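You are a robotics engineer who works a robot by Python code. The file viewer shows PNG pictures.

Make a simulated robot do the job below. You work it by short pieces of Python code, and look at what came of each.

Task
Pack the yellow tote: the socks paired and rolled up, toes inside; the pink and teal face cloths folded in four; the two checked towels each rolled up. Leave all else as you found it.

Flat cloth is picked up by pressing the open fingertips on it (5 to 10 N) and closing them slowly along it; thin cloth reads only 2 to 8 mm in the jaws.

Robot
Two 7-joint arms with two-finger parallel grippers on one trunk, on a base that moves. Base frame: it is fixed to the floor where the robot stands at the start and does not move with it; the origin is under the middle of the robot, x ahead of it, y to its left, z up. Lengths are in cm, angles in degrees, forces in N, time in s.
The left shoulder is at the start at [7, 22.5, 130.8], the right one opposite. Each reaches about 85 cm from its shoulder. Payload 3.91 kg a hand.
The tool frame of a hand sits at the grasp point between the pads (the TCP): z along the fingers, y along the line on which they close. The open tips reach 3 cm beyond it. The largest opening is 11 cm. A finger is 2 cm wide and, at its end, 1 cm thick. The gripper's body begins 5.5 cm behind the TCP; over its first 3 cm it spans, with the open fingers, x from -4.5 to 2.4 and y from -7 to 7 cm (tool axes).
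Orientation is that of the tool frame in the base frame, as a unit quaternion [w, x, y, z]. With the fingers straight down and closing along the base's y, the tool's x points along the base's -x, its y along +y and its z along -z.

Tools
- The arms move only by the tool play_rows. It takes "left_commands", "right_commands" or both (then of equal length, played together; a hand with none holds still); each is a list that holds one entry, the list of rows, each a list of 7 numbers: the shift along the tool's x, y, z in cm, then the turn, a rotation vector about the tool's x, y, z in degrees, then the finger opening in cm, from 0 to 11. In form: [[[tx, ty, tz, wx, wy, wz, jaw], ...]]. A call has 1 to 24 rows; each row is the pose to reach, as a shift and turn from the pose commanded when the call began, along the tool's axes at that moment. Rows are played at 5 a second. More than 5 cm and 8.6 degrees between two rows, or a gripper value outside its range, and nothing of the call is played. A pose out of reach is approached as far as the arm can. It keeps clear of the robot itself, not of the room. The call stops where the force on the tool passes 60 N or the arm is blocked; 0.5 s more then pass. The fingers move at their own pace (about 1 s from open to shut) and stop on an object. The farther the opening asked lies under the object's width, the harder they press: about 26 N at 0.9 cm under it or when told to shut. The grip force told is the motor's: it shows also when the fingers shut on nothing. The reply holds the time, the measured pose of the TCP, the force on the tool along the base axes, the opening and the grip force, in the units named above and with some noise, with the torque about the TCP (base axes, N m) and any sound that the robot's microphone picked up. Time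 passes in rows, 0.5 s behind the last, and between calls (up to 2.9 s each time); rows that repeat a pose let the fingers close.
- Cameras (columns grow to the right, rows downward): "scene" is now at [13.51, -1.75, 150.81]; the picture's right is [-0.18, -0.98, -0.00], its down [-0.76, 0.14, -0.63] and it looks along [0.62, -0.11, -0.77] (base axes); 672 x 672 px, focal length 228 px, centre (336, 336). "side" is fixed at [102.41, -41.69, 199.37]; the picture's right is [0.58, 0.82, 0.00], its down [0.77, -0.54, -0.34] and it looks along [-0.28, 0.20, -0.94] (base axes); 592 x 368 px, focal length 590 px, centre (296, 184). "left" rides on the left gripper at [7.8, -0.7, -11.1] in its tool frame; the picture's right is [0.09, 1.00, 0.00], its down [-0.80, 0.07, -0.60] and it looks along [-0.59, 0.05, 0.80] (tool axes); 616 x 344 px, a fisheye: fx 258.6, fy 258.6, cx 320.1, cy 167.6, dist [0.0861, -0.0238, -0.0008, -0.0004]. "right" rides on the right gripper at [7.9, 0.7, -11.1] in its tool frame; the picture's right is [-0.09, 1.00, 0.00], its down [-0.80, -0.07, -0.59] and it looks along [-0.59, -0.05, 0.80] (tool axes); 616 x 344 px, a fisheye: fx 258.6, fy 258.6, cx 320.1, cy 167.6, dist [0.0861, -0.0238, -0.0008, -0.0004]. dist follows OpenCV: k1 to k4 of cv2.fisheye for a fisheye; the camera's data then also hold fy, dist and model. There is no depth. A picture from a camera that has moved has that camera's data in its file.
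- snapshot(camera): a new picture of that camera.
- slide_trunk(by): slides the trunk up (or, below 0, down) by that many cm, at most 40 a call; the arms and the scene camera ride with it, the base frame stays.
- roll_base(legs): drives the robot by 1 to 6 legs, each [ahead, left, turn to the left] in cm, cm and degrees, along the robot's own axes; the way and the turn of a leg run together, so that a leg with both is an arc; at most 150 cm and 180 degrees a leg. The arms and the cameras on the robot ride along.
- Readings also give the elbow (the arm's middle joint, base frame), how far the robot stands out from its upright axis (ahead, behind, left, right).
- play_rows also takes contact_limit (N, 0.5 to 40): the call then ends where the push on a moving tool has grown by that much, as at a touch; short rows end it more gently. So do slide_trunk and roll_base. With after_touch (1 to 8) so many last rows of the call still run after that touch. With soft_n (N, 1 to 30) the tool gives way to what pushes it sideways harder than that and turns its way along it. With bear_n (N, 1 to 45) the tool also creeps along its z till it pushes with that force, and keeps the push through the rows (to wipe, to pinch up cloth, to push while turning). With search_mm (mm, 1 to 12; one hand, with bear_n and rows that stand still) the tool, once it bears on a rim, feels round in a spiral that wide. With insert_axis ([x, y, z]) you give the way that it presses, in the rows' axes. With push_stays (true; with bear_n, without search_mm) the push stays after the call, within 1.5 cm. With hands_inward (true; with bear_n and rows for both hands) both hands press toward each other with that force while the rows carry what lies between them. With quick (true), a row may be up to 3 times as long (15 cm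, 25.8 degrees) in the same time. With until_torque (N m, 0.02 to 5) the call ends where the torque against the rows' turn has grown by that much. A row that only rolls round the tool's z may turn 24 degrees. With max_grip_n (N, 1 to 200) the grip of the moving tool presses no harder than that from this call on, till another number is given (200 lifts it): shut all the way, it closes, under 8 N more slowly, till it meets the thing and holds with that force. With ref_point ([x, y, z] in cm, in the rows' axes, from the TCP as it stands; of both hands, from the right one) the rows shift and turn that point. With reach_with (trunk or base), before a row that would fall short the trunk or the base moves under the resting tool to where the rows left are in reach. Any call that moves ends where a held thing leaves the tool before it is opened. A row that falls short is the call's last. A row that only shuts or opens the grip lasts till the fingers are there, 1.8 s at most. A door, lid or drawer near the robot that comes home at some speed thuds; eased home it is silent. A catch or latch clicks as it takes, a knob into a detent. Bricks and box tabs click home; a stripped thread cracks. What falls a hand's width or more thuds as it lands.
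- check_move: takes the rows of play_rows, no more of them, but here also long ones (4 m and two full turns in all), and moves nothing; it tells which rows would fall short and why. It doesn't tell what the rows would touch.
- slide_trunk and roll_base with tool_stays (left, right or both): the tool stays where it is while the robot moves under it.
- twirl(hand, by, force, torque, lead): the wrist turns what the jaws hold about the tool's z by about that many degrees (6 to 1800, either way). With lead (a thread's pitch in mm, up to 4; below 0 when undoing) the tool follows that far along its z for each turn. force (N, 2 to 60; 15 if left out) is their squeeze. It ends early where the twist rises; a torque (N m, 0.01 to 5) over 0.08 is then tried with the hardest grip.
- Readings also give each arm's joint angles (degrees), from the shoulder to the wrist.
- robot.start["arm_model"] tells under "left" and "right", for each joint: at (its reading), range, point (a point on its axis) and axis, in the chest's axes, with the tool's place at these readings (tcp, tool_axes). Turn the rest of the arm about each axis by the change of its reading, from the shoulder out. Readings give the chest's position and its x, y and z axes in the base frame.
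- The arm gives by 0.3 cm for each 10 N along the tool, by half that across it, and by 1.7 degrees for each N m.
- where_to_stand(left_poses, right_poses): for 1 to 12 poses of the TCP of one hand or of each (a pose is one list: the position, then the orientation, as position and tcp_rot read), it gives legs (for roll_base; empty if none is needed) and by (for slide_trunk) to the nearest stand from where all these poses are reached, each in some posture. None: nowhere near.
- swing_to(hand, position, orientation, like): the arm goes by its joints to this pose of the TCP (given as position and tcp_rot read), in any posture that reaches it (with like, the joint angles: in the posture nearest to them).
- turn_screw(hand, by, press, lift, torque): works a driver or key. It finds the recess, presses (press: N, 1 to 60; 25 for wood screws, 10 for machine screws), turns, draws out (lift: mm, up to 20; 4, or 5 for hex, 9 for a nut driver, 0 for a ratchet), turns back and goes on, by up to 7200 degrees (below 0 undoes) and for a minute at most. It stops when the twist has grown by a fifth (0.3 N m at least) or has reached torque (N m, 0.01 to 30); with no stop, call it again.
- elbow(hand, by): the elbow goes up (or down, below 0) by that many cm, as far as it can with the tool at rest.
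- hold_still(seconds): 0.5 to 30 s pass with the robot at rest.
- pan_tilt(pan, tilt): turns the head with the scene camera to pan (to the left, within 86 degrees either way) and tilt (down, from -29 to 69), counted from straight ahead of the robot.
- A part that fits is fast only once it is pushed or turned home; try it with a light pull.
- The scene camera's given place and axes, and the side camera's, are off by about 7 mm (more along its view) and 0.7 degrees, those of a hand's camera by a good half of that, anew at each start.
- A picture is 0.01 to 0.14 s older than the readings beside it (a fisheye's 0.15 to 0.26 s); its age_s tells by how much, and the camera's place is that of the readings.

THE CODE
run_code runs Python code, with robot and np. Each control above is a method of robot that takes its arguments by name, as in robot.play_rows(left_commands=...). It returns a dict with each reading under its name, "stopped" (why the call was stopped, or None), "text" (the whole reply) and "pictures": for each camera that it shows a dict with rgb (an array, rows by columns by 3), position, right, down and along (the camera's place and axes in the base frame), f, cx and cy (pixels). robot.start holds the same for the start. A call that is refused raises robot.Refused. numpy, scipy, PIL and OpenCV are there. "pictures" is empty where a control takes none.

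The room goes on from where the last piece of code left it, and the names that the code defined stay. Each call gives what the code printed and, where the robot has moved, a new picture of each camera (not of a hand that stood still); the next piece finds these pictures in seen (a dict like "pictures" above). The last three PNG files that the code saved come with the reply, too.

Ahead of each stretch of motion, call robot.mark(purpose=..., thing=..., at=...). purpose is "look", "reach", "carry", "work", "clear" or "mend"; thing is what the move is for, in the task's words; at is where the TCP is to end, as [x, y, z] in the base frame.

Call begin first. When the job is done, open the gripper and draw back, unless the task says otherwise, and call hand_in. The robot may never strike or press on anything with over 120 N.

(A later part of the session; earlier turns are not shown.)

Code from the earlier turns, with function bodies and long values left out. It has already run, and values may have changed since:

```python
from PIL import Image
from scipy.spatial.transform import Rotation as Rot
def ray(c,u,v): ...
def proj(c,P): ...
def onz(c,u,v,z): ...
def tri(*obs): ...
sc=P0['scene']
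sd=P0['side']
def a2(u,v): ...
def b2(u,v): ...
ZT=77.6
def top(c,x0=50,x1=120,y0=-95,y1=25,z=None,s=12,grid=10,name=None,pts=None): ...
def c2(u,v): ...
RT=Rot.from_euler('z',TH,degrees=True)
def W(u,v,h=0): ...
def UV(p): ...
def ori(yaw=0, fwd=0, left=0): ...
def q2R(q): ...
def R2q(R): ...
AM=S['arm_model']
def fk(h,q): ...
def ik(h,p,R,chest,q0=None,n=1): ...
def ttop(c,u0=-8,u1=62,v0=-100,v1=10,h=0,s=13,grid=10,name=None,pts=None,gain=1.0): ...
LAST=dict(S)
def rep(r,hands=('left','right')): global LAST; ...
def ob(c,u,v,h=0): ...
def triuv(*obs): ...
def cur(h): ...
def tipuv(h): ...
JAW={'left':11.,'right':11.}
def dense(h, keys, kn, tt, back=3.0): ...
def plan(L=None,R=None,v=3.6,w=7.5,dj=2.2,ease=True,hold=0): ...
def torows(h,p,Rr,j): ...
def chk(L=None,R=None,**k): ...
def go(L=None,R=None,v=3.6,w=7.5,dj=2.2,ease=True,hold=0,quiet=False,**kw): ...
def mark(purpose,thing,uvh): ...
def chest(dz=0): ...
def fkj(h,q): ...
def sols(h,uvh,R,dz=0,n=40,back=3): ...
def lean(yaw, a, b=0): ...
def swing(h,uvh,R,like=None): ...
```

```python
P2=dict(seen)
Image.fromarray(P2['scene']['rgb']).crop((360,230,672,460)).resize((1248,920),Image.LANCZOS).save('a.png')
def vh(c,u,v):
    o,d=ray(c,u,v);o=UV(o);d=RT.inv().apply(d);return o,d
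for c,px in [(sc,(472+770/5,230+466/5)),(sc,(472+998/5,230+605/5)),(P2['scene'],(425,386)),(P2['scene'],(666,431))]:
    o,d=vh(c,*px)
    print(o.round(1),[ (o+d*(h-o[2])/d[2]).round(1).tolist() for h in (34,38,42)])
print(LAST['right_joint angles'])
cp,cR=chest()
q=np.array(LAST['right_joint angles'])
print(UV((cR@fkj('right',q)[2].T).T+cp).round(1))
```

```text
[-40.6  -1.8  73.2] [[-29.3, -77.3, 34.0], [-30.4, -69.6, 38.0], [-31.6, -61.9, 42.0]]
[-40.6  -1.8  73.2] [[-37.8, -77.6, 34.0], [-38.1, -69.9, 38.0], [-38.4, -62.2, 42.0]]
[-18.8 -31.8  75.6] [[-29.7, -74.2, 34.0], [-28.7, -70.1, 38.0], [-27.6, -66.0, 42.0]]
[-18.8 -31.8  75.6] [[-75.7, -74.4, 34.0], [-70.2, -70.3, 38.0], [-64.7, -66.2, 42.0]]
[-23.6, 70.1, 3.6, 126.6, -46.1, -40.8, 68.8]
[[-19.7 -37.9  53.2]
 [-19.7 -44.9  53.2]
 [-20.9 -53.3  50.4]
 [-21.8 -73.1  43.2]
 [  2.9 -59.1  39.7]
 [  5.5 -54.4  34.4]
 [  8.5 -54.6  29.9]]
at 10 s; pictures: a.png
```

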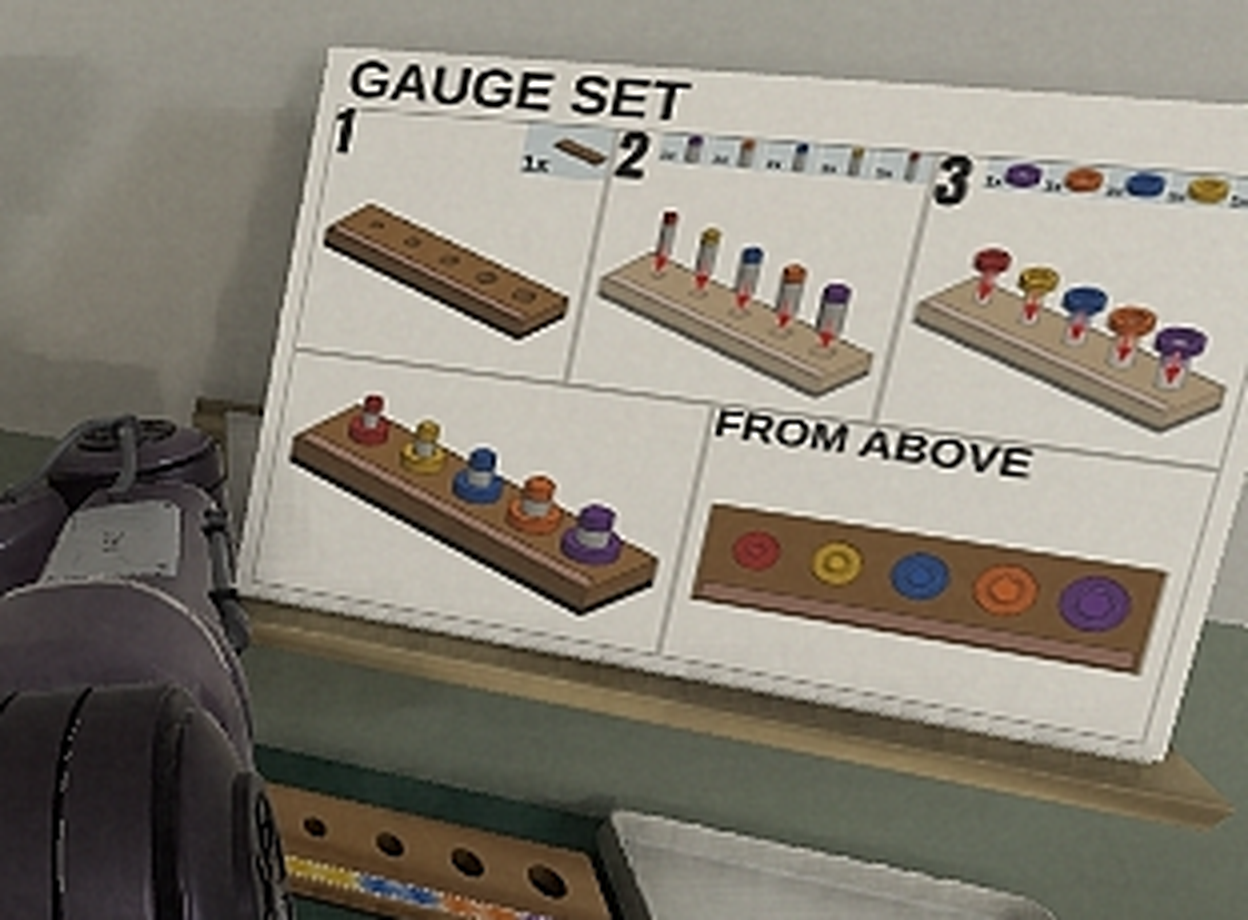

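```python
print(UV(onz(P2['scene'],409,330,ZT+38.5)).round(1))
BOX={'Lshelf':((19.5,1.7,31.5),(60,55,35)),'Lstack':((19,6,35),(58,50,43)),'Lbracket':((45,3,24),(60,9,32)),'Rshelf':((-75,-95,36),(-25,-70,38.6)),'Rboard':((-72,-90,38),(-27.5,-72,68)),'Rwall':((-100,-120,-80),(80,-94,200)),'Fwall':((59.5,-120,-80),(80,100,200)),'tote':((5,-94,0),(50,-64,9.5)),'table':((-12,-94,-3),(60,100,1.5))}
def bdist(p,b):
    lo,hi=np.array(b[0]),np.array(b[1]);return np.linalg.norm(np.maximum(0,np.maximum(lo-p,p-hi)),axis=-1)
def clear(pts):
    caps=[(pts[2],pts[3],5.5),(pts[3],pts[3],6),(pts[3],pts[4],4.5),(pts[4],pts[5],5.8),(pts[5],pts[6],5)]
    best=(99,'',0)
    for i,(a,b,r) in enumerate(caps):
        P=a+np.linspace(0,1,12)[:,None]*(b-a)
        for n,bx in BOX.items():
            d=bdist(P,bx).min()-r
            if d<best[0]: best=(round(float(d),1),n,i)
    return best
def sim(L=None,R=None,every=3,q0=None,dz=0,**k):
    D=plan(L,R,**k);cp,cR=chest(dz);out={}
    for h,(p,Rr,j) in D.items():
        q=np.array(LAST[h+'_joint angles'] if q0 is None else q0,float);rg=np.array(AM[h]['range']);worst=(99,)
        for i in range(len(j)):
            pl=cR.T@(p[i]-cp);Rl=cR.T@Rr[i].as_matrix()
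            for it in range(30):
                a,b,pts,J=fkj(h,q);e=np.r_[pl-a,20*Rot.from_matrix(Rl@b.T).as_rotvec()]
                if np.linalg.norm(e)<.02: break
                d=J.T@np.linalg.solve(J@J.T+1e-3*np.eye(6),e);d*=min(1,8/np.abs(d).max())
                q=np.clip(q+d,rg[:,0],rg[:,1])
            P=UV((cR@pts.T).T+cp);c=clear(P);worst=min(worst,c)
            if i%every==0 or i==len(j)-1: print(h[0],i,'err %.1f'%np.linalg.norm(e),q.round().astype(int),'elb',P[3].round(0),c)
        print(h,'worst',worst);out[h]=q
    return out
print(RT.inv().apply(cur('right')[1].apply([[0,0,1],[0,1,0]])).round(2))
Rn=cur('right')[1]
keys=[((26,-45,19),Rn,9),((22,-36.5,9),ori(-41),3.6)]
sim(R=keys,every=1);chk(R=keys)
```

```text
[-25.  -91.1  38.5]
[[ 0.56 -0.03 -0.83]
 [-0.41  0.86 -0.3 ]]
r 0 err 0.0 [-12  67  -4 125 -51 -43  71] elb [-20. -72.  41.] (-0.5, 'Rshelf', 1)
r 1 err 0.0 [  2  59 -12 122 -61 -48  74] elb [-17. -70.  38.] (1.9, 'Rshelf', 1)
r 2 err 0.0 [ 12  52 -17 119 -70 -53  77] elb [-14. -68.  35.] (5.5, 'Rshelf', 1)
r 3 err 0.0 [ 20  45 -21 115 -76 -57  81] elb [-10. -65.  33.] (9.5, 'Rshelf', 1)
r 4 err 0.0 [ 26  37 -26 111 -84 -62  90] elb [ -7. -62.  32.] (13.2, 'Rshelf', 0)
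r 5 err 0.6 [ 43  42 -48 107 -84 -55 112] elb [ -3. -64.  37.] (15.5, 'Rshelf', 0)
r 6 err 0.3 [ 56  42 -64 104 -84 -48 127] elb [  0. -63.  41.] (17.7, 'Rshelf', 0)
r 7 err 0.1 [ 63  40 -73 101 -84 -43 137] elb [  2. -62.  43.] (19.1, 'Rshelf', 0)
r 8 err 0.1 [ 68  38 -78  98 -84 -38 146] elb [  4. -61.  44.] (20.0, 'Rshelf', 0)
r 9 err 0.0 [ 70  36 -81  95 -84 -34 153] elb [  4. -61.  45.] (20.6, 'Rshelf', 0)
r 10 err 0.0 [ 70  34 -83  93 -84 -31 159] elb [  5. -60.  45.] (20.9, 'Rshelf', 0)
r 11 err 0.0 [ 70  33 -83  90 -84 -28 164] elb [  5. -59.  44.] (21.1, 'Rshelf', 0)
r 12 err 0.0 [ 69  32 -82  87 -84 -26 169] elb [  5. -59.  44.] (21.1, 'Rshelf', 0)
r 13 err 0.2 [ 66  32 -80  85 -84 -24 172] elb [  5. -59.  43.] (20.7, 'table', 4)
r 14 err 1.4 [ 62  31 -75  82 -84 -25 172] elb [  4. -59.  41.] (19.6, 'table', 4)
r 15 err 1.9 [ 59  31 -72  81 -84 -26 172] elb [  4. -58.  40.] (19.0, 'table', 4)
right worst (-0.5, 'Rshelf', 1)
16 rows: right hand would fall short: row 15, 16 (row 15: joint 5, 7 at its end (1 is at the shoulder); short by 1.3 cm and 7.0 degrees; another posture of the arm reaches the last pose; with reach_with the robot looks for a place from which the rows are in reach)
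at 10 s; pictures: scene, side
```

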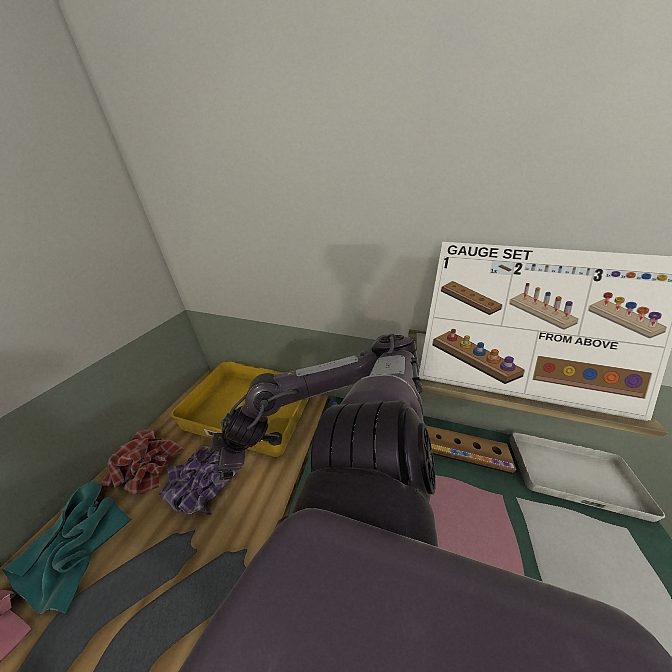

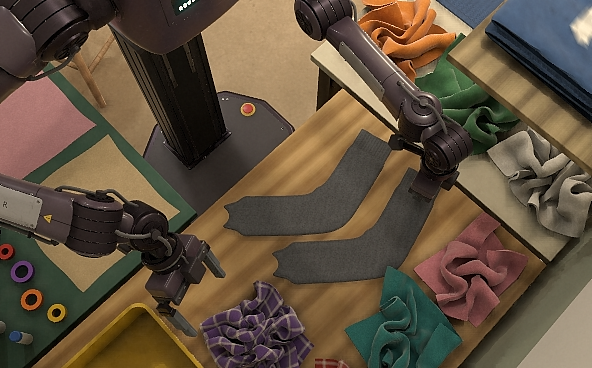

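```python
def simswing(h,qa,qb,n=10):
    cp,cR=chest()
    for t in np.linspace(0,1,n+1):
        q=np.array(qa)*(1-t)+np.array(qb)*t
        a,b,pts,J=fkj(h,q);P=UV((cR@pts.T).T+cp)
        print('%.1f'%t,'tip',UV(cR@(a+3*b[:,2])+cp).round(0),'elb',P[3].round(0),clear(P))
keys=[((28,-52,21),Rn,8)]
o=sim(R=keys,every=1,v=2.5)
s=sols('right',(21.5,-37,11),ori(-41));
for m,q,pts in s[:6]: print(round(m),q.round(0),pts[3].round(0))
simswing('right',o['right'],s[0][1])
```

```text
r 0 err 0.0 [-15  69  -2 124 -50 -41  70] elb [-21. -73.  42.] (-0.3, 'Rshelf', 1)
r 1 err 0.0 [ -4  65  -7 122 -57 -42  72] elb [-19. -72.  40.] (0.6, 'Rshelf', 1)
r 2 err 0.0 [  4  61 -11 119 -63 -44  73] elb [-16. -71.  38.] (2.6, 'Rshelf', 1)
r 3 err 0.0 [ 12  57 -14 115 -69 -46  74] elb [-14. -70.  37.] (4.9, 'Rshelf', 1)
r 4 err 0.0 [ 19  53 -16 112 -73 -47  75] elb [-12. -68.  36.] (7.3, 'Rshelf', 1)
r 5 err 0.0 [ 22  51 -17 110 -75 -48  75] elb [-11. -68.  36.] (8.4, 'Rshelf', 1)
right worst (-0.3, 'Rshelf', 1)
7 [   9.   -5.   -6.   98.  -13. -108.   60.] [-13. -42.  24.]
7 [  10.    1.  -15.   98.   14. -108.   43.] [-12. -45.  24.]
7 [   9.   -5.   -5.   98.  -14. -108.   61.] [-13. -42.  24.]
7 [  12.    4.  -19.   97.   24. -108.   37.] [-12. -46.  24.]
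6 [  10.   -8.   -1.   97.  -26. -109.   68.] [-13. -40.  24.]
6 [ 107.   19. -141.   95.  -43.   12. -155.] [  8. -54.  60.]
0.0 tip [ 28. -52.  21.] elb [-11. -68.  36.] (8.4, 'Rshelf', 1)
0.1 tip [ 30. -50.  21.] elb [-10. -66.  34.] (9.3, 'Rshelf', 1)
0.2 tip [ 32. -49.  21.] elb [-10. -64.  32.] (10.6, 'Rshelf', 0)
0.3 tip [ 33. -48.  21.] elb [-10. -61.  30.] (12.0, 'Rshelf', 0)
0.4 tip [ 33. -47.  20.] elb [-10. -59.  28.] (13.5, 'Rshelf', 0)
0.5 tip [ 33. -46.  19.] elb [-10. -56.  27.] (15.1, 'Rshelf', 0)
0.6 tip [ 32. -45.  17.] elb [-11. -54.  26.] (16.7, 'Rshelf', 0)
0.7 tip [ 30. -44.  16.] elb [-11. -51.  25.] (17.5, 'table', 1)
0.8 tip [ 28. -42.  14.] elb [-12. -48.  24.] (16.9, 'table', 1)
0.9 tip [ 25. -40.  12.] elb [-12. -45.  24.] (16.6, 'table', 1)
1.0 tip [ 21. -37.  11.] elb [-13. -42.  24.] (16.6, 'table', 1)
at 10 s; pictures: none, as the robot has not moved
```

```python
keys=[((28,-52,27),Rn,3.6)]
o=sim(R=keys,every=1,v=2.5)
if True:
    mark('mend','the right elbow, off the shelf',(28,-52,27))
    r=go(R=keys,v=2.5)
```

```text
r 0 err 0.0 [-17  69   0 125 -50 -41  71] elb [-21. -73.  43.] (-0.2, 'Rshelf', 1)
r 1 err 0.0 [ -7  67  -4 124 -58 -41  74] elb [-19. -72.  41.] (0.5, 'Rshelf', 1)
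r 2 err 0.0 [  1  65  -7 123 -65 -42  77] elb [-17. -72.  40.] (1.9, 'Rshelf', 1)
r 3 err 0.0 [ 10  62 -10 121 -72 -42  80] elb [-15. -71.  39.] (3.8, 'Rshelf', 1)
r 4 err 0.0 [ 17  59 -13 119 -78 -43  83] elb [-13. -70.  39.] (6.0, 'Rshelf', 1)
r 5 err 0.0 [ 24  56 -15 116 -83 -43  85] elb [-11. -69.  38.] (8.1, 'Rshelf', 0)
r 6 err 0.0 [ 34  58 -24 114 -84 -40  89] elb [ -9. -70.  40.] (9.9, 'Rshelf', 0)
r 7 err 0.0 [ 38  58 -28 113 -84 -39  90] elb [ -8. -70.  41.] (10.8, 'Rshelf', 0)
right worst (-0.2, 'Rshelf', 1)
t=10.5 stopped=stopped in row 3 (right hand): the arm was blocked (forearm on something outside); the commanded pose is now the measured one
 right tip [ 19.24 -54.86  17.23] gap 8.29 F [0.0, -0.1, 0.2] q [-15  69   0 126 -53 -41  72] elb [-21. -73.  42.]
 >> right joints allow a turn about the tool's z of: [130.0, -250.0] | the right forearm leant on something, up to 40 N | stops so far: 2 | stopped in row 3 (right hand): the arm was blocked (forearm on something outside); the commanded pose is now the measured one
at 10 s; pictures: scene, right, side
```

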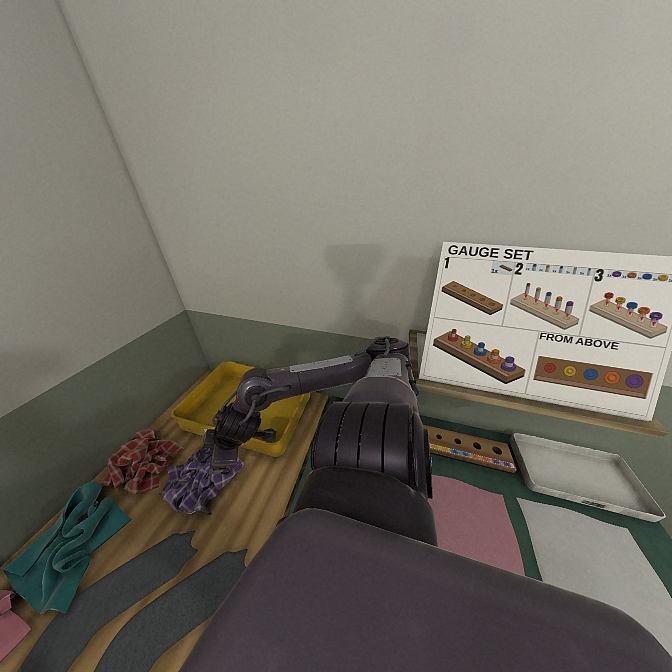

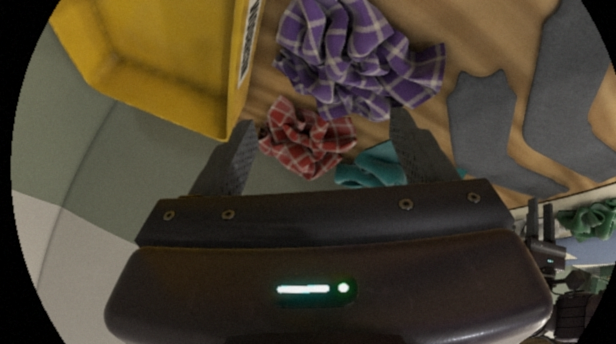

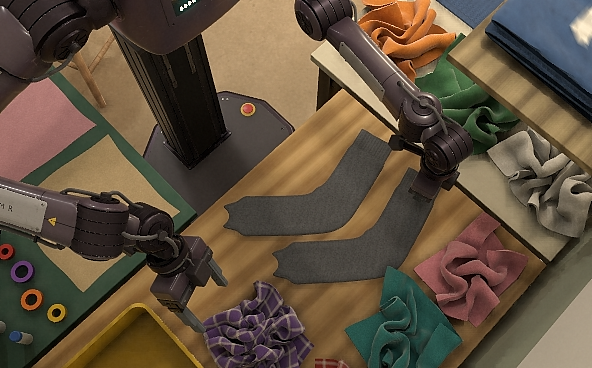

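```python
JAW['right']=8.3
BOX['Rshelf']=((-75,-95,36),(-24,-69.5,39.2))
def selfmotion(h,by,q0=None):
    cp,cR=chest();q=np.array(LAST[h+'_joint angles'] if q0 is None else q0,float)
    P0_,R0_,pts,J=fkj(h,q);z0=pts[3][2]
    for i in range(200):
        a,b,pts,J=fkj(h,q);nv=np.linalg.svd(J)[2][-1]
        dz=fkj(h,q+nv*.1)[2][3][2]-pts[3][2]
        nv*=np.sign(dz)*np.sign(by)
        e=np.r_[P0_-a,20*Rot.from_matrix(R0_@b.T).as_rotvec()]
        P=UV((cR@pts.T).T+cp)
        if i%6==0: print(q.round().astype(int),P[3].round(1),clear(P))
        if abs(pts[3][2]-z0)>=abs(by): break
        q=q+nv*1+np.linalg.pinv(J)@e
    print(q.round().astype(int),P[3].round(1),clear(P));return q
qe=selfmotion('right',8)
Rn=cur('right')[1]
o=sim(R=[((32,-50,21),Rn,3.6)],every=1,v=2.5,q0=qe)
simswing('right',o['right'],[10,0,-14,98,10,-108,45])
```

```text
[-15  69   0 126 -53 -41  72] [-20.3 -72.9  42.4] (-1.2, 'Rshelf', 1)
[-14  73  -3 126 -50 -40  74] [-19.7 -73.5  44.1] (0.5, 'Rshelf', 1)
[-12  76  -6 126 -48 -39  76] [-19.1 -73.9  45.6] (2.1, 'Rshelf', 1)
[-10  79 -10 127 -46 -38  78] [-18.5 -74.2  46.9] (3.0, 'Rboard', 1)
[ -7  81 -14 127 -45 -37  79] [-18.1 -74.4  47.8] (3.4, 'Rboard', 1)
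[ -3  82 -19 127 -44 -37  80] [-17.8 -74.5  48.5] (3.7, 'Rboard', 1)
[  1  83 -23 127 -43 -37  80] [-17.5 -74.6  49. ] (4.0, 'Rboard', 1)
[  5  84 -28 127 -42 -36  81] [-17.3 -74.6  49.4] (4.2, 'Rboard', 1)
[  9  85 -32 127 -42 -36  81] [-17.2 -74.6  49.8] (4.3, 'Rboard', 1)
[ 13  85 -36 127 -42 -36  82] [-17.  -74.7  50. ] (4.5, 'Rboard', 1)
[ 17  86 -41 127 -41 -36  82] [-16.9 -74.7  50.2] (4.6, 'Rboard', 1)
[ 20  86 -43 127 -41 -36  82] [-16.8 -74.7  50.4] (4.7, 'Rboard', 1)
r 0 err 0.0 [ 22  82 -42 124 -45 -36  82] elb [-16. -74.  49.] (5.5, 'Rboard', 1)
r 1 err 0.0 [ 25  76 -41 121 -52 -37  82] elb [-14. -74.  46.] (5.8, 'Rshelf', 1)
r 2 err 0.0 [ 29  71 -40 117 -57 -38  82] elb [-13. -73.  44.] (6.3, 'Rshelf', 1)
r 3 err 0.0 [ 33  65 -40 113 -61 -40  82] elb [-11. -72.  43.] (7.4, 'Rshelf', 0)
r 4 err 0.0 [ 36  61 -40 109 -65 -41  82] elb [ -9. -70.  41.] (8.8, 'Rshelf', 0)
r 5 err 0.0 [ 40  56 -41 105 -67 -42  81] elb [ -7. -69.  41.] (10.3, 'Rshelf', 0)
r 6 err 0.0 [ 42  54 -41 103 -68 -43  80] elb [ -6. -68.  40.] (11.0, 'Rshelf', 0)
right worst (5.5, 'Rboard', 1)
0.0 tip [ 32. -50.  21.] elb [ -6. -68.  40.] (11.0, 'Rshelf', 0)
0.1 tip [ 35. -47.  22.] elb [ -5. -67.  38.] (11.7, 'Rshelf', 0)
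0.2 tip [ 36. -44.  22.] elb [ -5. -65.  36.] (12.5, 'Rshelf', 0)
0.3 tip [ 37. -43.  23.] elb [ -5. -62.  34.] (13.3, 'Rshelf', 0)
0.4 tip [ 38. -42.  23.] elb [ -6. -60.  31.] (14.2, 'Rshelf', 0)
0.5 tip [ 37. -42.  22.] elb [ -6. -58.  30.] (15.2, 'Rshelf', 0)
0.6 tip [ 36. -42.  20.] elb [ -7. -55.  28.] (16.2, 'Rshelf', 0)
0.7 tip [ 33. -41.  18.] elb [ -8. -53.  26.] (17.2, 'Rshelf', 0)
0.8 tip [ 30. -40.  16.] elb [ -9. -50.  25.] (17.8, 'table', 1)
0.9 tip [ 26. -39.  13.] elb [-11. -47.  25.] (17.0, 'table', 1)
1.0 tip [ 21. -37.  11.] elb [-12. -44.  24.] (16.5, 'table', 1)
at 10 s; pictures: none, as the robot has not moved
```

```python
mark('mend','the right elbow, off the shelf',tuple(tipuv('right')))
r=rep(robot.elbow(hand='right',by=7),('right',))
o=sim(R=[((32,-50,21),Rn,3.6)],every=1,v=2.5)
```

```text
t=11.6 stopped=None
 right tip [ 19.12 -54.94  17.26] gap 8.29 F [-1.3, -1.0, -0.9] q [  0  83 -22 127 -43 -37  80] elb [-18. -75.  49.]
 >> the right forearm leant on something, up to 5 N | stops so far: 2
r 0 err 0.0 [  4  77 -22 124 -49 -38  79] elb [-17. -74.  46.] (3.7, 'Rshelf', 1)
r 1 err 0.0 [ 10  70 -22 120 -56 -40  78] elb [-16. -73.  43.] (2.9, 'Rshelf', 1)
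r 2 err 0.0 [ 16  64 -24 117 -62 -42  77] elb [-14. -71.  40.] (4.2, 'Rshelf', 1)
r 3 err 0.0 [ 22  59 -25 112 -66 -44  77] elb [-12. -70.  39.] (6.0, 'Rshelf', 0)
r 4 err 0.0 [ 27  54 -27 108 -69 -46  76] elb [-10. -69.  38.] (8.0, 'Rshelf', 0)
r 5 err 0.0 [ 32  50 -28 104 -71 -47  76] elb [ -8. -67.  37.] (9.9, 'Rshelf', 0)
r 6 err 0.0 [ 34  48 -29 102 -72 -48  75] elb [ -7. -67.  37.] (10.7, 'Rshelf', 0)
right worst (2.9, 'Rshelf', 1)
at 12 s; pictures: scene, side
```

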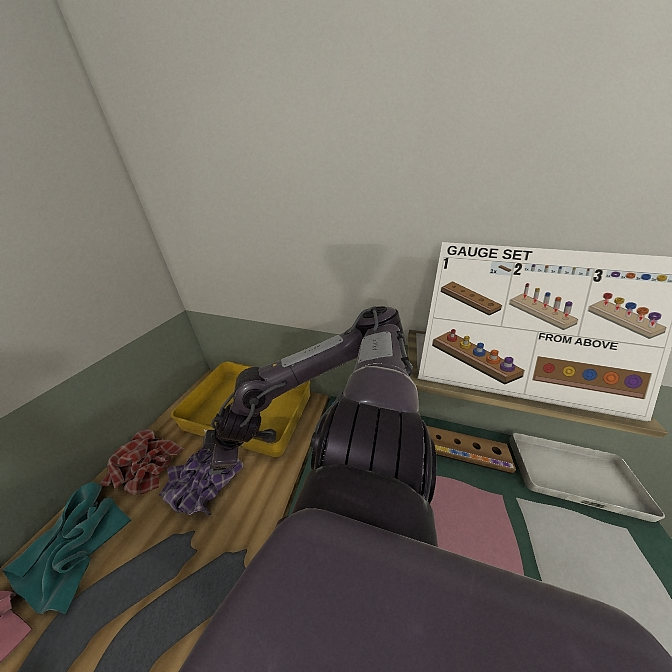

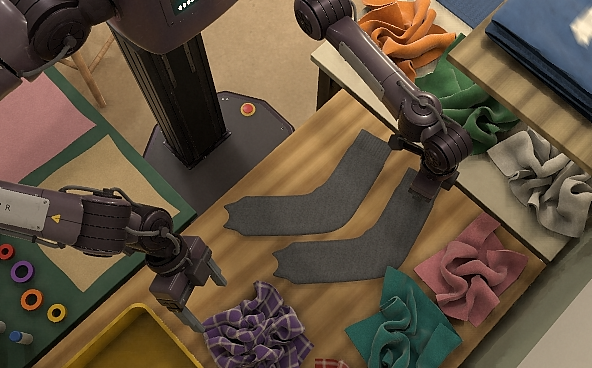

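```python
for tgt in [(32,-50,27),(30,-42,25),(28,-38,22),(33,-56,27)]:
    print(tgt);o=sim(R=[(tgt,Rn,3.6)],every=2,v=2.5)
simswing('right',LAST['right_joint angles'],[10,0,-14,98,10,-108,45])
```

```text
(32, -50, 27)
r 0 err 0.0 [  4  78 -22 125 -49 -37  80] elb [-17. -74.  47.] (4.1, 'Rshelf', 1)
r 2 err 0.0 [ 17  66 -22 119 -66 -41  82] elb [-14. -72.  42.] (4.3, 'Rshelf', 1)
r 4 err 0.0 [ 30  57 -25 113 -78 -43  85] elb [ -9. -70.  39.] (8.0, 'Rshelf', 0)
r 6 err 0.0 [ 43  51 -31 105 -84 -43  87] elb [ -5. -68.  40.] (11.9, 'Rshelf', 0)
r 7 err 0.0 [ 46  51 -34 103 -84 -42  88] elb [ -4. -67.  41.] (12.7, 'Rshelf', 0)
right worst (3.3, 'Rshelf', 1)
(30, -42, 25)
r 0 err 0.0 [  4  78 -22 125 -49 -39  80] elb [-17. -74.  46.] (3.8, 'Rshelf', 1)
r 2 err 0.0 [ 16  63 -24 122 -67 -45  84] elb [-14. -71.  40.] (4.2, 'Rshelf', 1)
r 4 err 0.0 [ 28  53 -28 117 -80 -50  90] elb [ -9. -68.  37.] (8.5, 'Rshelf', 0)
r 6 err 0.1 [ 45  49 -42 112 -84 -48  99] elb [ -4. -67.  40.] (12.8, 'Rshelf', 0)
r 8 err 0.0 [ 57  46 -54 108 -84 -45 104] elb [ -1. -65.  42.] (15.5, 'Rshelf', 0)
right worst (2.9, 'Rshelf', 1)
(28, -38, 22)
r 0 err 0.0 [  3  77 -22 125 -49 -39  80] elb [-17. -74.  46.] (3.6, 'Rshelf', 1)
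r 2 err 0.0 [ 15  62 -25 122 -66 -48  84] elb [-14. -71.  39.] (4.1, 'Rshelf', 1)
r 4 err 0.0 [ 26  50 -30 118 -79 -54  91] elb [ -9. -67.  36.] (8.8, 'Rshelf', 0)
r 6 err 0.1 [ 42  44 -44 113 -84 -54 102] elb [ -4. -65.  38.] (13.4, 'Rshelf', 0)
r 8 err 0.1 [ 55  41 -58 109 -84 -51 110] elb [  0. -63.  41.] (16.3, 'Rshelf', 0)
right worst (2.7, 'Rshelf', 1)
(33, -56, 27)
r 0 err 0.0 [  3  79 -21 124 -48 -36  80] elb [-17. -74.  47.] (4.1, 'Rboard', 1)
r 2 err 0.0 [ 15  70 -21 118 -62 -37  79] elb [-15. -73.  43.] (3.9, 'Rshelf', 1)
r 4 err 0.0 [ 27  62 -22 110 -72 -37  78] elb [-11. -71.  41.] (6.7, 'Rshelf', 0)
r 6 err 0.0 [ 38  56 -25 101 -79 -39  76] elb [ -7. -69.  41.] (9.9, 'Rshelf', 0)
r 7 err 0.0 [ 40  55 -25  99 -80 -39  75] elb [ -6. -69.  41.] (10.7, 'Rshelf', 0)
right worst (3.6, 'Rshelf', 1)
0.0 tip [ 19. -55.  18.] elb [-18. -75.  49.] (3.8, 'Rboard', 1)
0.1 tip [ 23. -54.  19.] elb [-18. -74.  45.] (2.5, 'Rshelf', 1)
0.2 tip [ 26. -54.  19.] elb [-17. -72.  41.] (0.9, 'Rshelf', 1)
0.3 tip [ 28. -54.  20.] elb [-17. -70.  37.] (1.2, 'Rshelf', 1)
0.4 tip [ 29. -54.  19.] elb [-16. -67.  34.] (2.3, 'Rshelf', 1)
0.5 tip [ 30. -54.  18.] elb [-16. -64.  31.] (5.1, 'Rshelf', 1)
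0.6 tip [ 29. -53.  17.] elb [-15. -61.  28.] (8.7, 'Rshelf', 1)
0.7 tip [ 28. -50.  15.] elb [-14. -57.  26.] (12.1, 'Rshelf', 0)
0.8 tip [ 26. -47.  13.] elb [-14. -53.  25.] (15.2, 'Rshelf', 0)
0.9 tip [ 24. -42.  12.] elb [-13. -49.  24.] (16.8, 'table', 1)
1.0 tip [ 21. -37.  11.] elb [-13. -44.  24.] (16.6, 'table', 1)
at 12 s; pictures: none, as the robot has not moved
```

```python
mark('mend','the right arm, clear of the shelf',(33,-54,27))
r=go(R=[((33,-54,27),Rn,3.6)],v=2.5)
simswing('right',LAST['right_joint angles'],[10,0,-14,98,10,-108,45],5)
```

```text
t=14.2 stopped=None
 right tip [ 32.92 -53.87  27.04] gap 3.62 F [-0.2, 0.2, -0.3] q [ 47  57 -36 102 -79 -36  82] elb [ -6. -69.  43.]
 >> right joints allow a turn about the tool's z of: [90.0, -260.0] | stops so far: 2
0.0 tip [ 33. -54.  27.] elb [ -6. -69.  43.] (11.5, 'Rshelf', 0)
0.2 tip [ 38. -47.  28.] elb [ -4. -66.  38.] (12.7, 'Rshelf', 0)
0.4 tip [ 40. -44.  27.] elb [ -5. -61.  33.] (14.3, 'Rshelf', 0)
0.6 tip [ 37. -43.  23.] elb [ -6. -56.  29.] (16.2, 'Rshelf', 0)
0.8 tip [ 31. -41.  17.] elb [ -9. -50.  26.] (18.2, 'Rshelf', 0)
1.0 tip [ 21. -37.  11.] elb [-12. -44.  24.] (16.7, 'table', 1)
at 14 s; pictures: scene, right, side
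```

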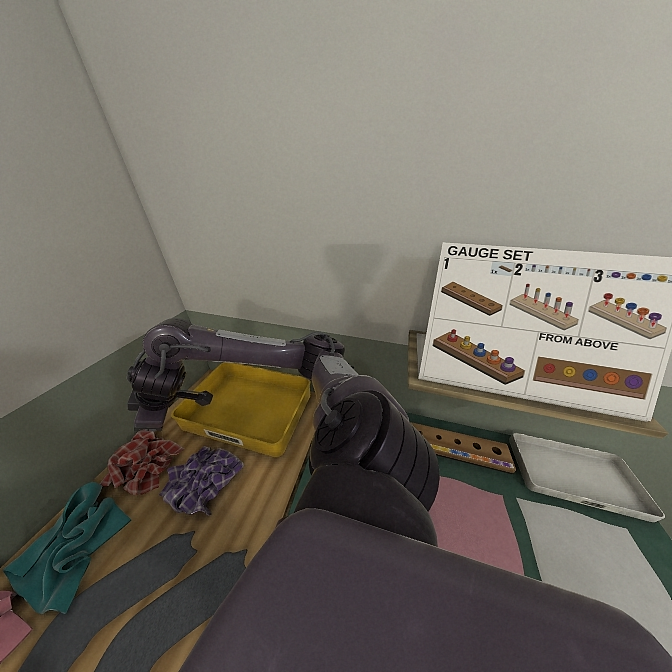

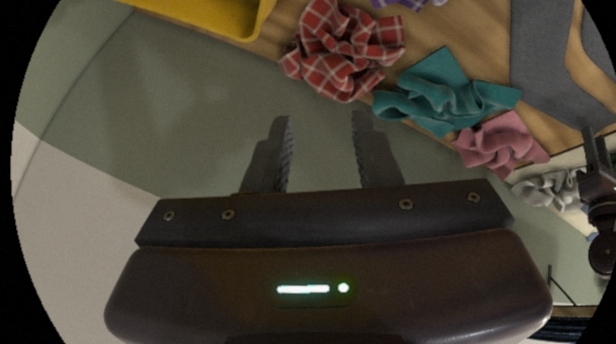

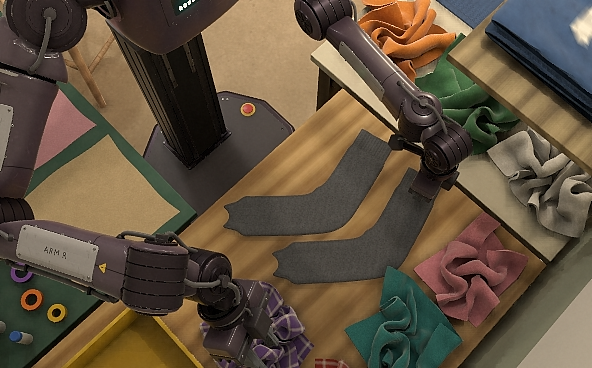

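```python
P3=dict(seen)
mark('reach','the far sock',(21.8,-36.6,7))
r=swing('right',(21.8,-36.6,7),ori(-41),[10,0,-14,92,10,-102,45])
r=rep(robot.pan_tilt(pan=-10,tilt=55),())
```

```text
t=17.5 stopped=None
 right tip [ 21.83 -36.63   7.05] gap 3.62 F [-0.1, -1.1, -0.9] q [   9    0  -14   93    8 -102   46] elb [-13. -44.  24.]
 >> stops so far: 2
t=19.3 stopped=None
 >> stops so far: 2
at 19 s; pictures: scene, right, side
```

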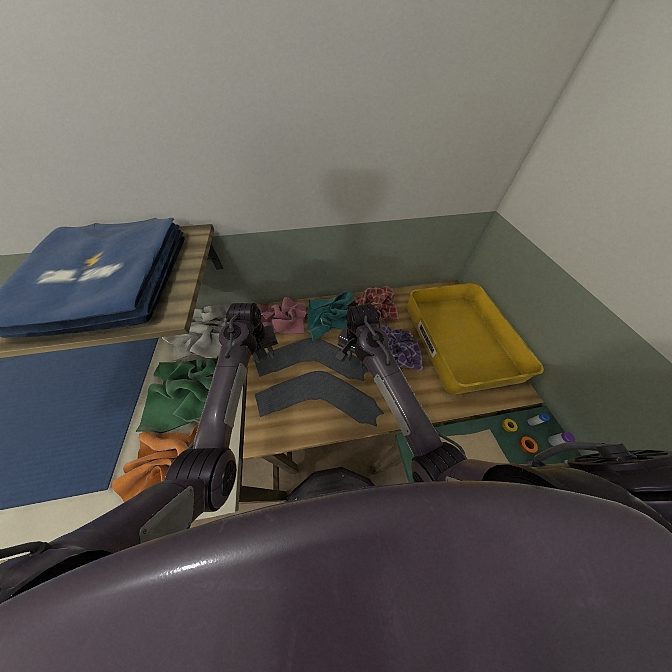

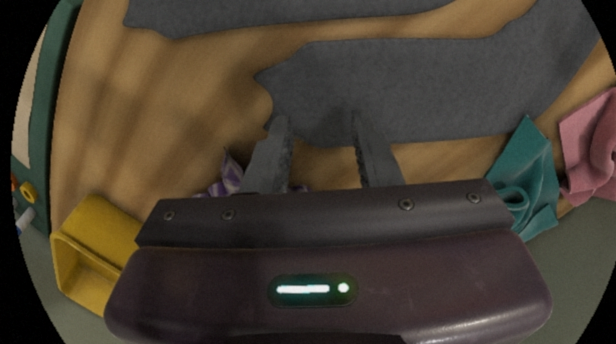

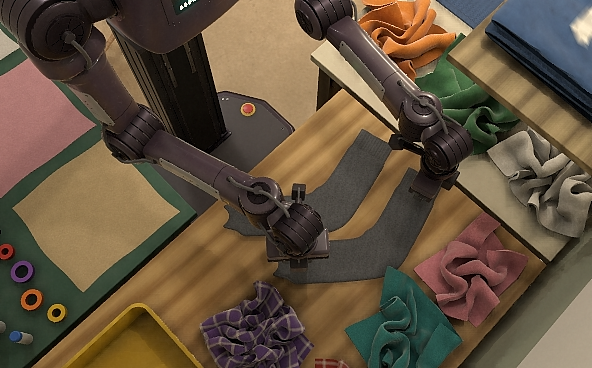

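```python
def snap(c): return robot.snapshot(camera=c)['pictures'][c]
Lc2=snap('left');Rc2=seen['right']
a=ttop(Lc2,u0=15,u1=40,v0=-28,v1=3,h=1.8,s=22,grid=5,pts=[tipuv('left')],gain=1.3)
b=ttop(Rc2,u0=12,u1=37,v0=-50,v1=-19,h=1.8,s=22,grid=5,pts=[tipuv('right')],gain=1.3)
c=ttop(sd,u0=0,u1=40,v0=-57,v1=5,h=1.8,s=22,grid=5,pts=[tipuv('right'),tipuv('left')],gain=1.3)
Image.fromarray(np.vstack([np.hstack([a,b]),c])).save('a.png')
```

```text
at 19 s; pictures: a.png
```

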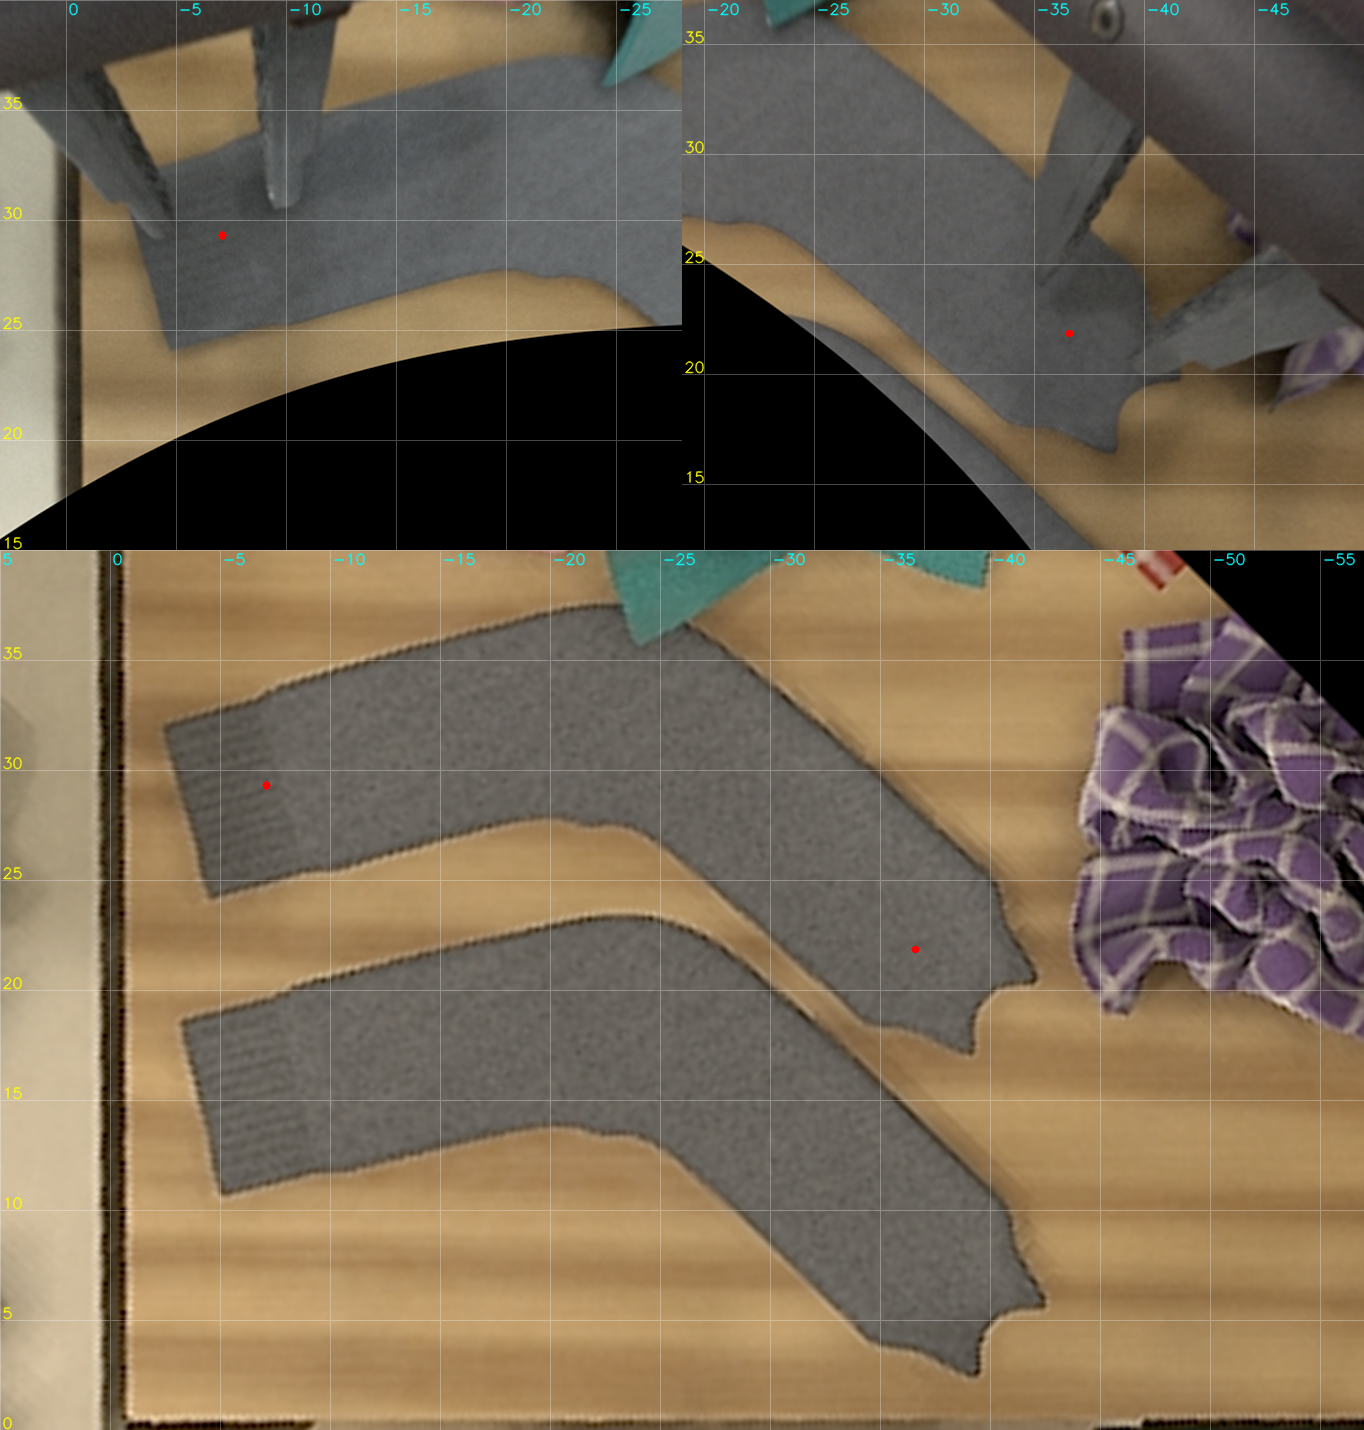

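```python
def pinch(hands,shift=None,n0=5,n=8,force=7,end=0.,**kw):
    # shift: +1 keeps the +y finger still, -1 the -y finger, 0 closes to the middle
    cmd={}
    for h in hands:
        g=JAW[h];s=(shift or {}).get(h,0)
        rows=[[0,0,0,0,0,0,g]]*n0
        for i in range(1,n+1):
            gi=g+(end-g)*i/n
            rows=rows+[[0,round(s*(g-max(gi,.5))/2,3),0,0,0,0,round(gi,2)]]
        rows=rows+[rows[-1]]*2
        cmd[h+'_commands']=[rows];JAW[h]=end
    return rep(robot.play_rows(**cmd,bear_n=force,**kw),tuple(hands))
mark('reach','the far sock',(29.2,-7.0,1.8))
r=go(L=[((29.2,-7.0,2.8),None,3.6)],R=[((21.8,-36.3,2.8),None,3.6)],v=2)
if not r['stopped']:
    r=pinch(['left','right'],{'left':-1,'right':1},n0=7)
```

```text
t=21.0 stopped=None
 left tip [29.2  -7.11  2.85] gap 3.62 F [-0.6, -1.6, 2.1] q [ 22  -3  -8  69   0 -91  22] elb [-7. -2. 26.]
 right tip [ 21.81 -36.29   2.76] gap 3.62 F [-0.4, -0.2, -0.7] q [  8  -1 -14  87   9 -95  46] elb [-14. -44.  24.]
 >> left joints allow a turn about the tool's z of: [340.0, -140.0] | right joints allow a turn about the tool's z of: [180.0, -50.0] | stops so far: 2
t=29.4 stopped=None
 left tip [29.57 -8.57  2.59] gap 0.43 F [0.0, 0.6, 7.3] q [ 24  -4  -9  66   1 -90  23] elb [-6. -2. 27.]
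 right tip [ 22.82 -35.19   2.61] gap 0.35 F [-1.5, -1.5, 7.2] q [ 10  -2 -15  84   9 -94  47] elb [-13. -43.  24.]
 >> left joints allow a turn about the tool's z of: [340.0, -110.0] | right joints allow a turn about the tool's z of: [150.0, -300.0] | stops so far: 2
at 30 s; pictures: scene, right, left, side
```

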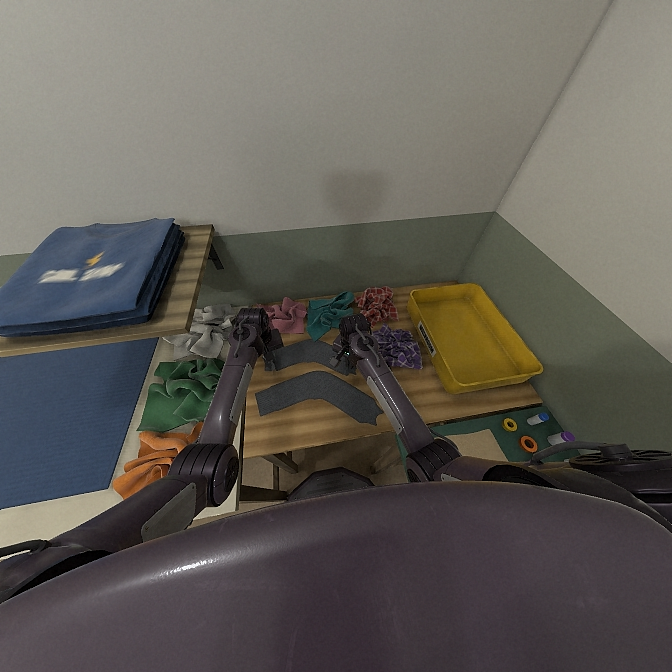

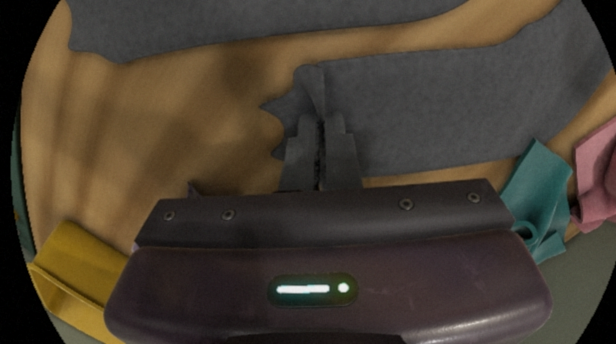

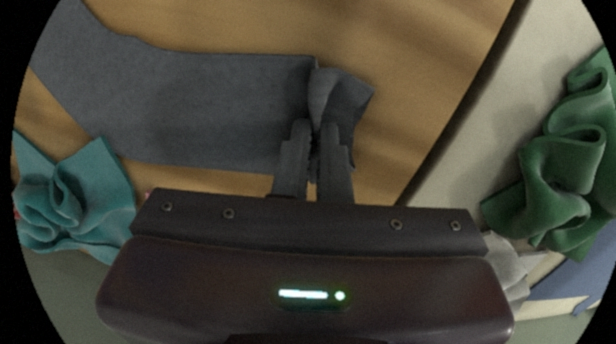

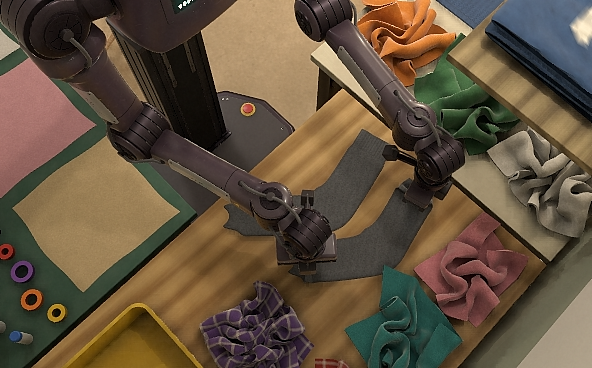

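```python
ZT=80.0
for k,(lo,hi) in list(BOX.items()): BOX[k]=((lo[0],lo[1],lo[2]-2.4),(hi[0],hi[1],hi[2]-2.4))
BOX['table']=((-12,-94,-3),(60,100,0));BOX['tote']=((5,-94,0),(50,-64,8.5))
l=tipuv('left');rr=tipuv('right')
lt=l+[-13.5,-.65,0];rt=rr+[-14.55,-.4,0]
mark('carry','the far sock, onto the near one',tuple(rt))
r=go(L=[(l+[-1,0,6.5],None,0),(l+[-7,-.3,6.5],ori(13.3),0)],R=[(rr+[-1,0,6.5],None,0),(rr+[-7.5,-.2,6.5],ori(-42),0)],v=1.8)
```

```text
t=31.8 stopped=None
 left tip [22.62 -8.93  6.37] gap 0.43 F [0.8, -1.6, 1.1] q [  11   -2  -12   93    1 -104   24] elb [-12.  -2.  22.]
 right tip [ 15.29 -35.3    6.35] gap 0.35 F [0.8, -0.3, -0.7] q [  -1    4  -20  107   12 -106   51] elb [-18. -46.  21.]
 >> left joints allow a turn about the tool's z of: [0.0, -200.0] | right joints allow a turn about the tool's z of: [150.0, -30.0] | stops so far: 2
at 32 s; pictures: scene, right, left, side
```

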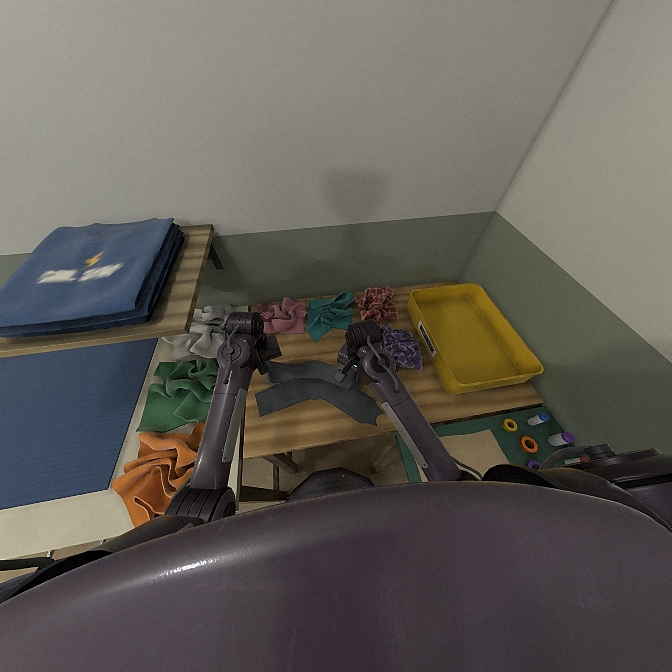

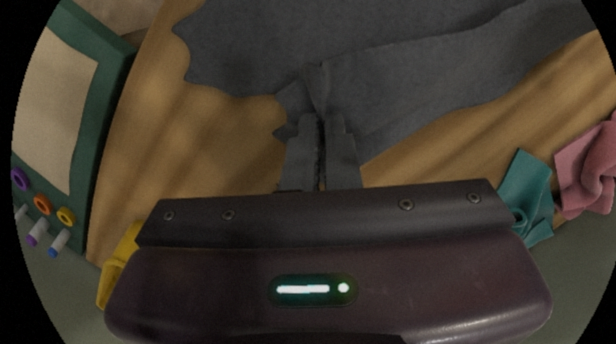

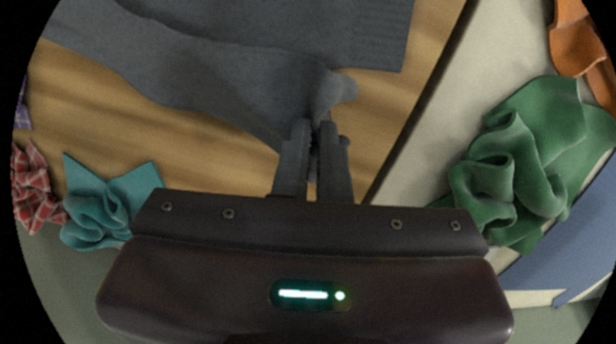

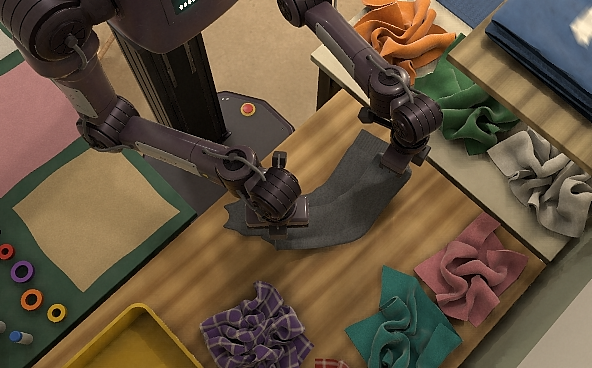

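```python
lt[2]=.7;rt[2]=.7
r=go(L=[(lt+[2.2,0,2.2],ori(12.7),0),(lt,ori(12.6),0)],R=[(rt+[2.2,0,2.2],ori(-42.8),0),(rt,ori(-42.9),0)],v=1.5)
def views(u0=-3,u1=32,v0=-50,v1=3,h=0.3,s=13,cams=('side','left','right','scene'),gain=1.4,pts=None,name='a.png',P=None,grid=5,cols=2):
    ims=[]
    for c in cams:
        cc=(P or {}).get(c) or fix(c,snap(c))
        ims.append(ttop(cc,u0,u1,v0,v1,h,s,grid,pts=pts,gain=gain))
    while len(ims)%cols: ims.append(np.zeros_like(ims[0]))
    Image.fromarray(np.vstack([np.hstack(ims[i:i+cols]) for i in range(0,len(ims),cols)])).save(name)
def fix(n,c):
    c=dict(c)
    if n=='side': c['position']=np.array(c['position'])+[0,0,.8]
    return c
views()
```

```text
t=34.1 stopped=None
 left tip [16.05 -9.16  0.72] gap 0.43 F [0.4, -0.9, 2.7] q [ -2   1 -15  98   2 -96  26] elb [-19.  -0.  21.]
 right tip [  8.33 -35.64   0.65] gap 0.35 F [-0.6, -0.8, 0.3] q [-15   8 -22 112  14 -95  52] elb [-26. -48.  22.]
 >> left joints allow a turn about the tool's z of: [10.0, -200.0] | right joints allow a turn about the tool's z of: [160.0, -50.0] | stops so far: 2
at 34 s; pictures: scene, right, left, side, a.png
```

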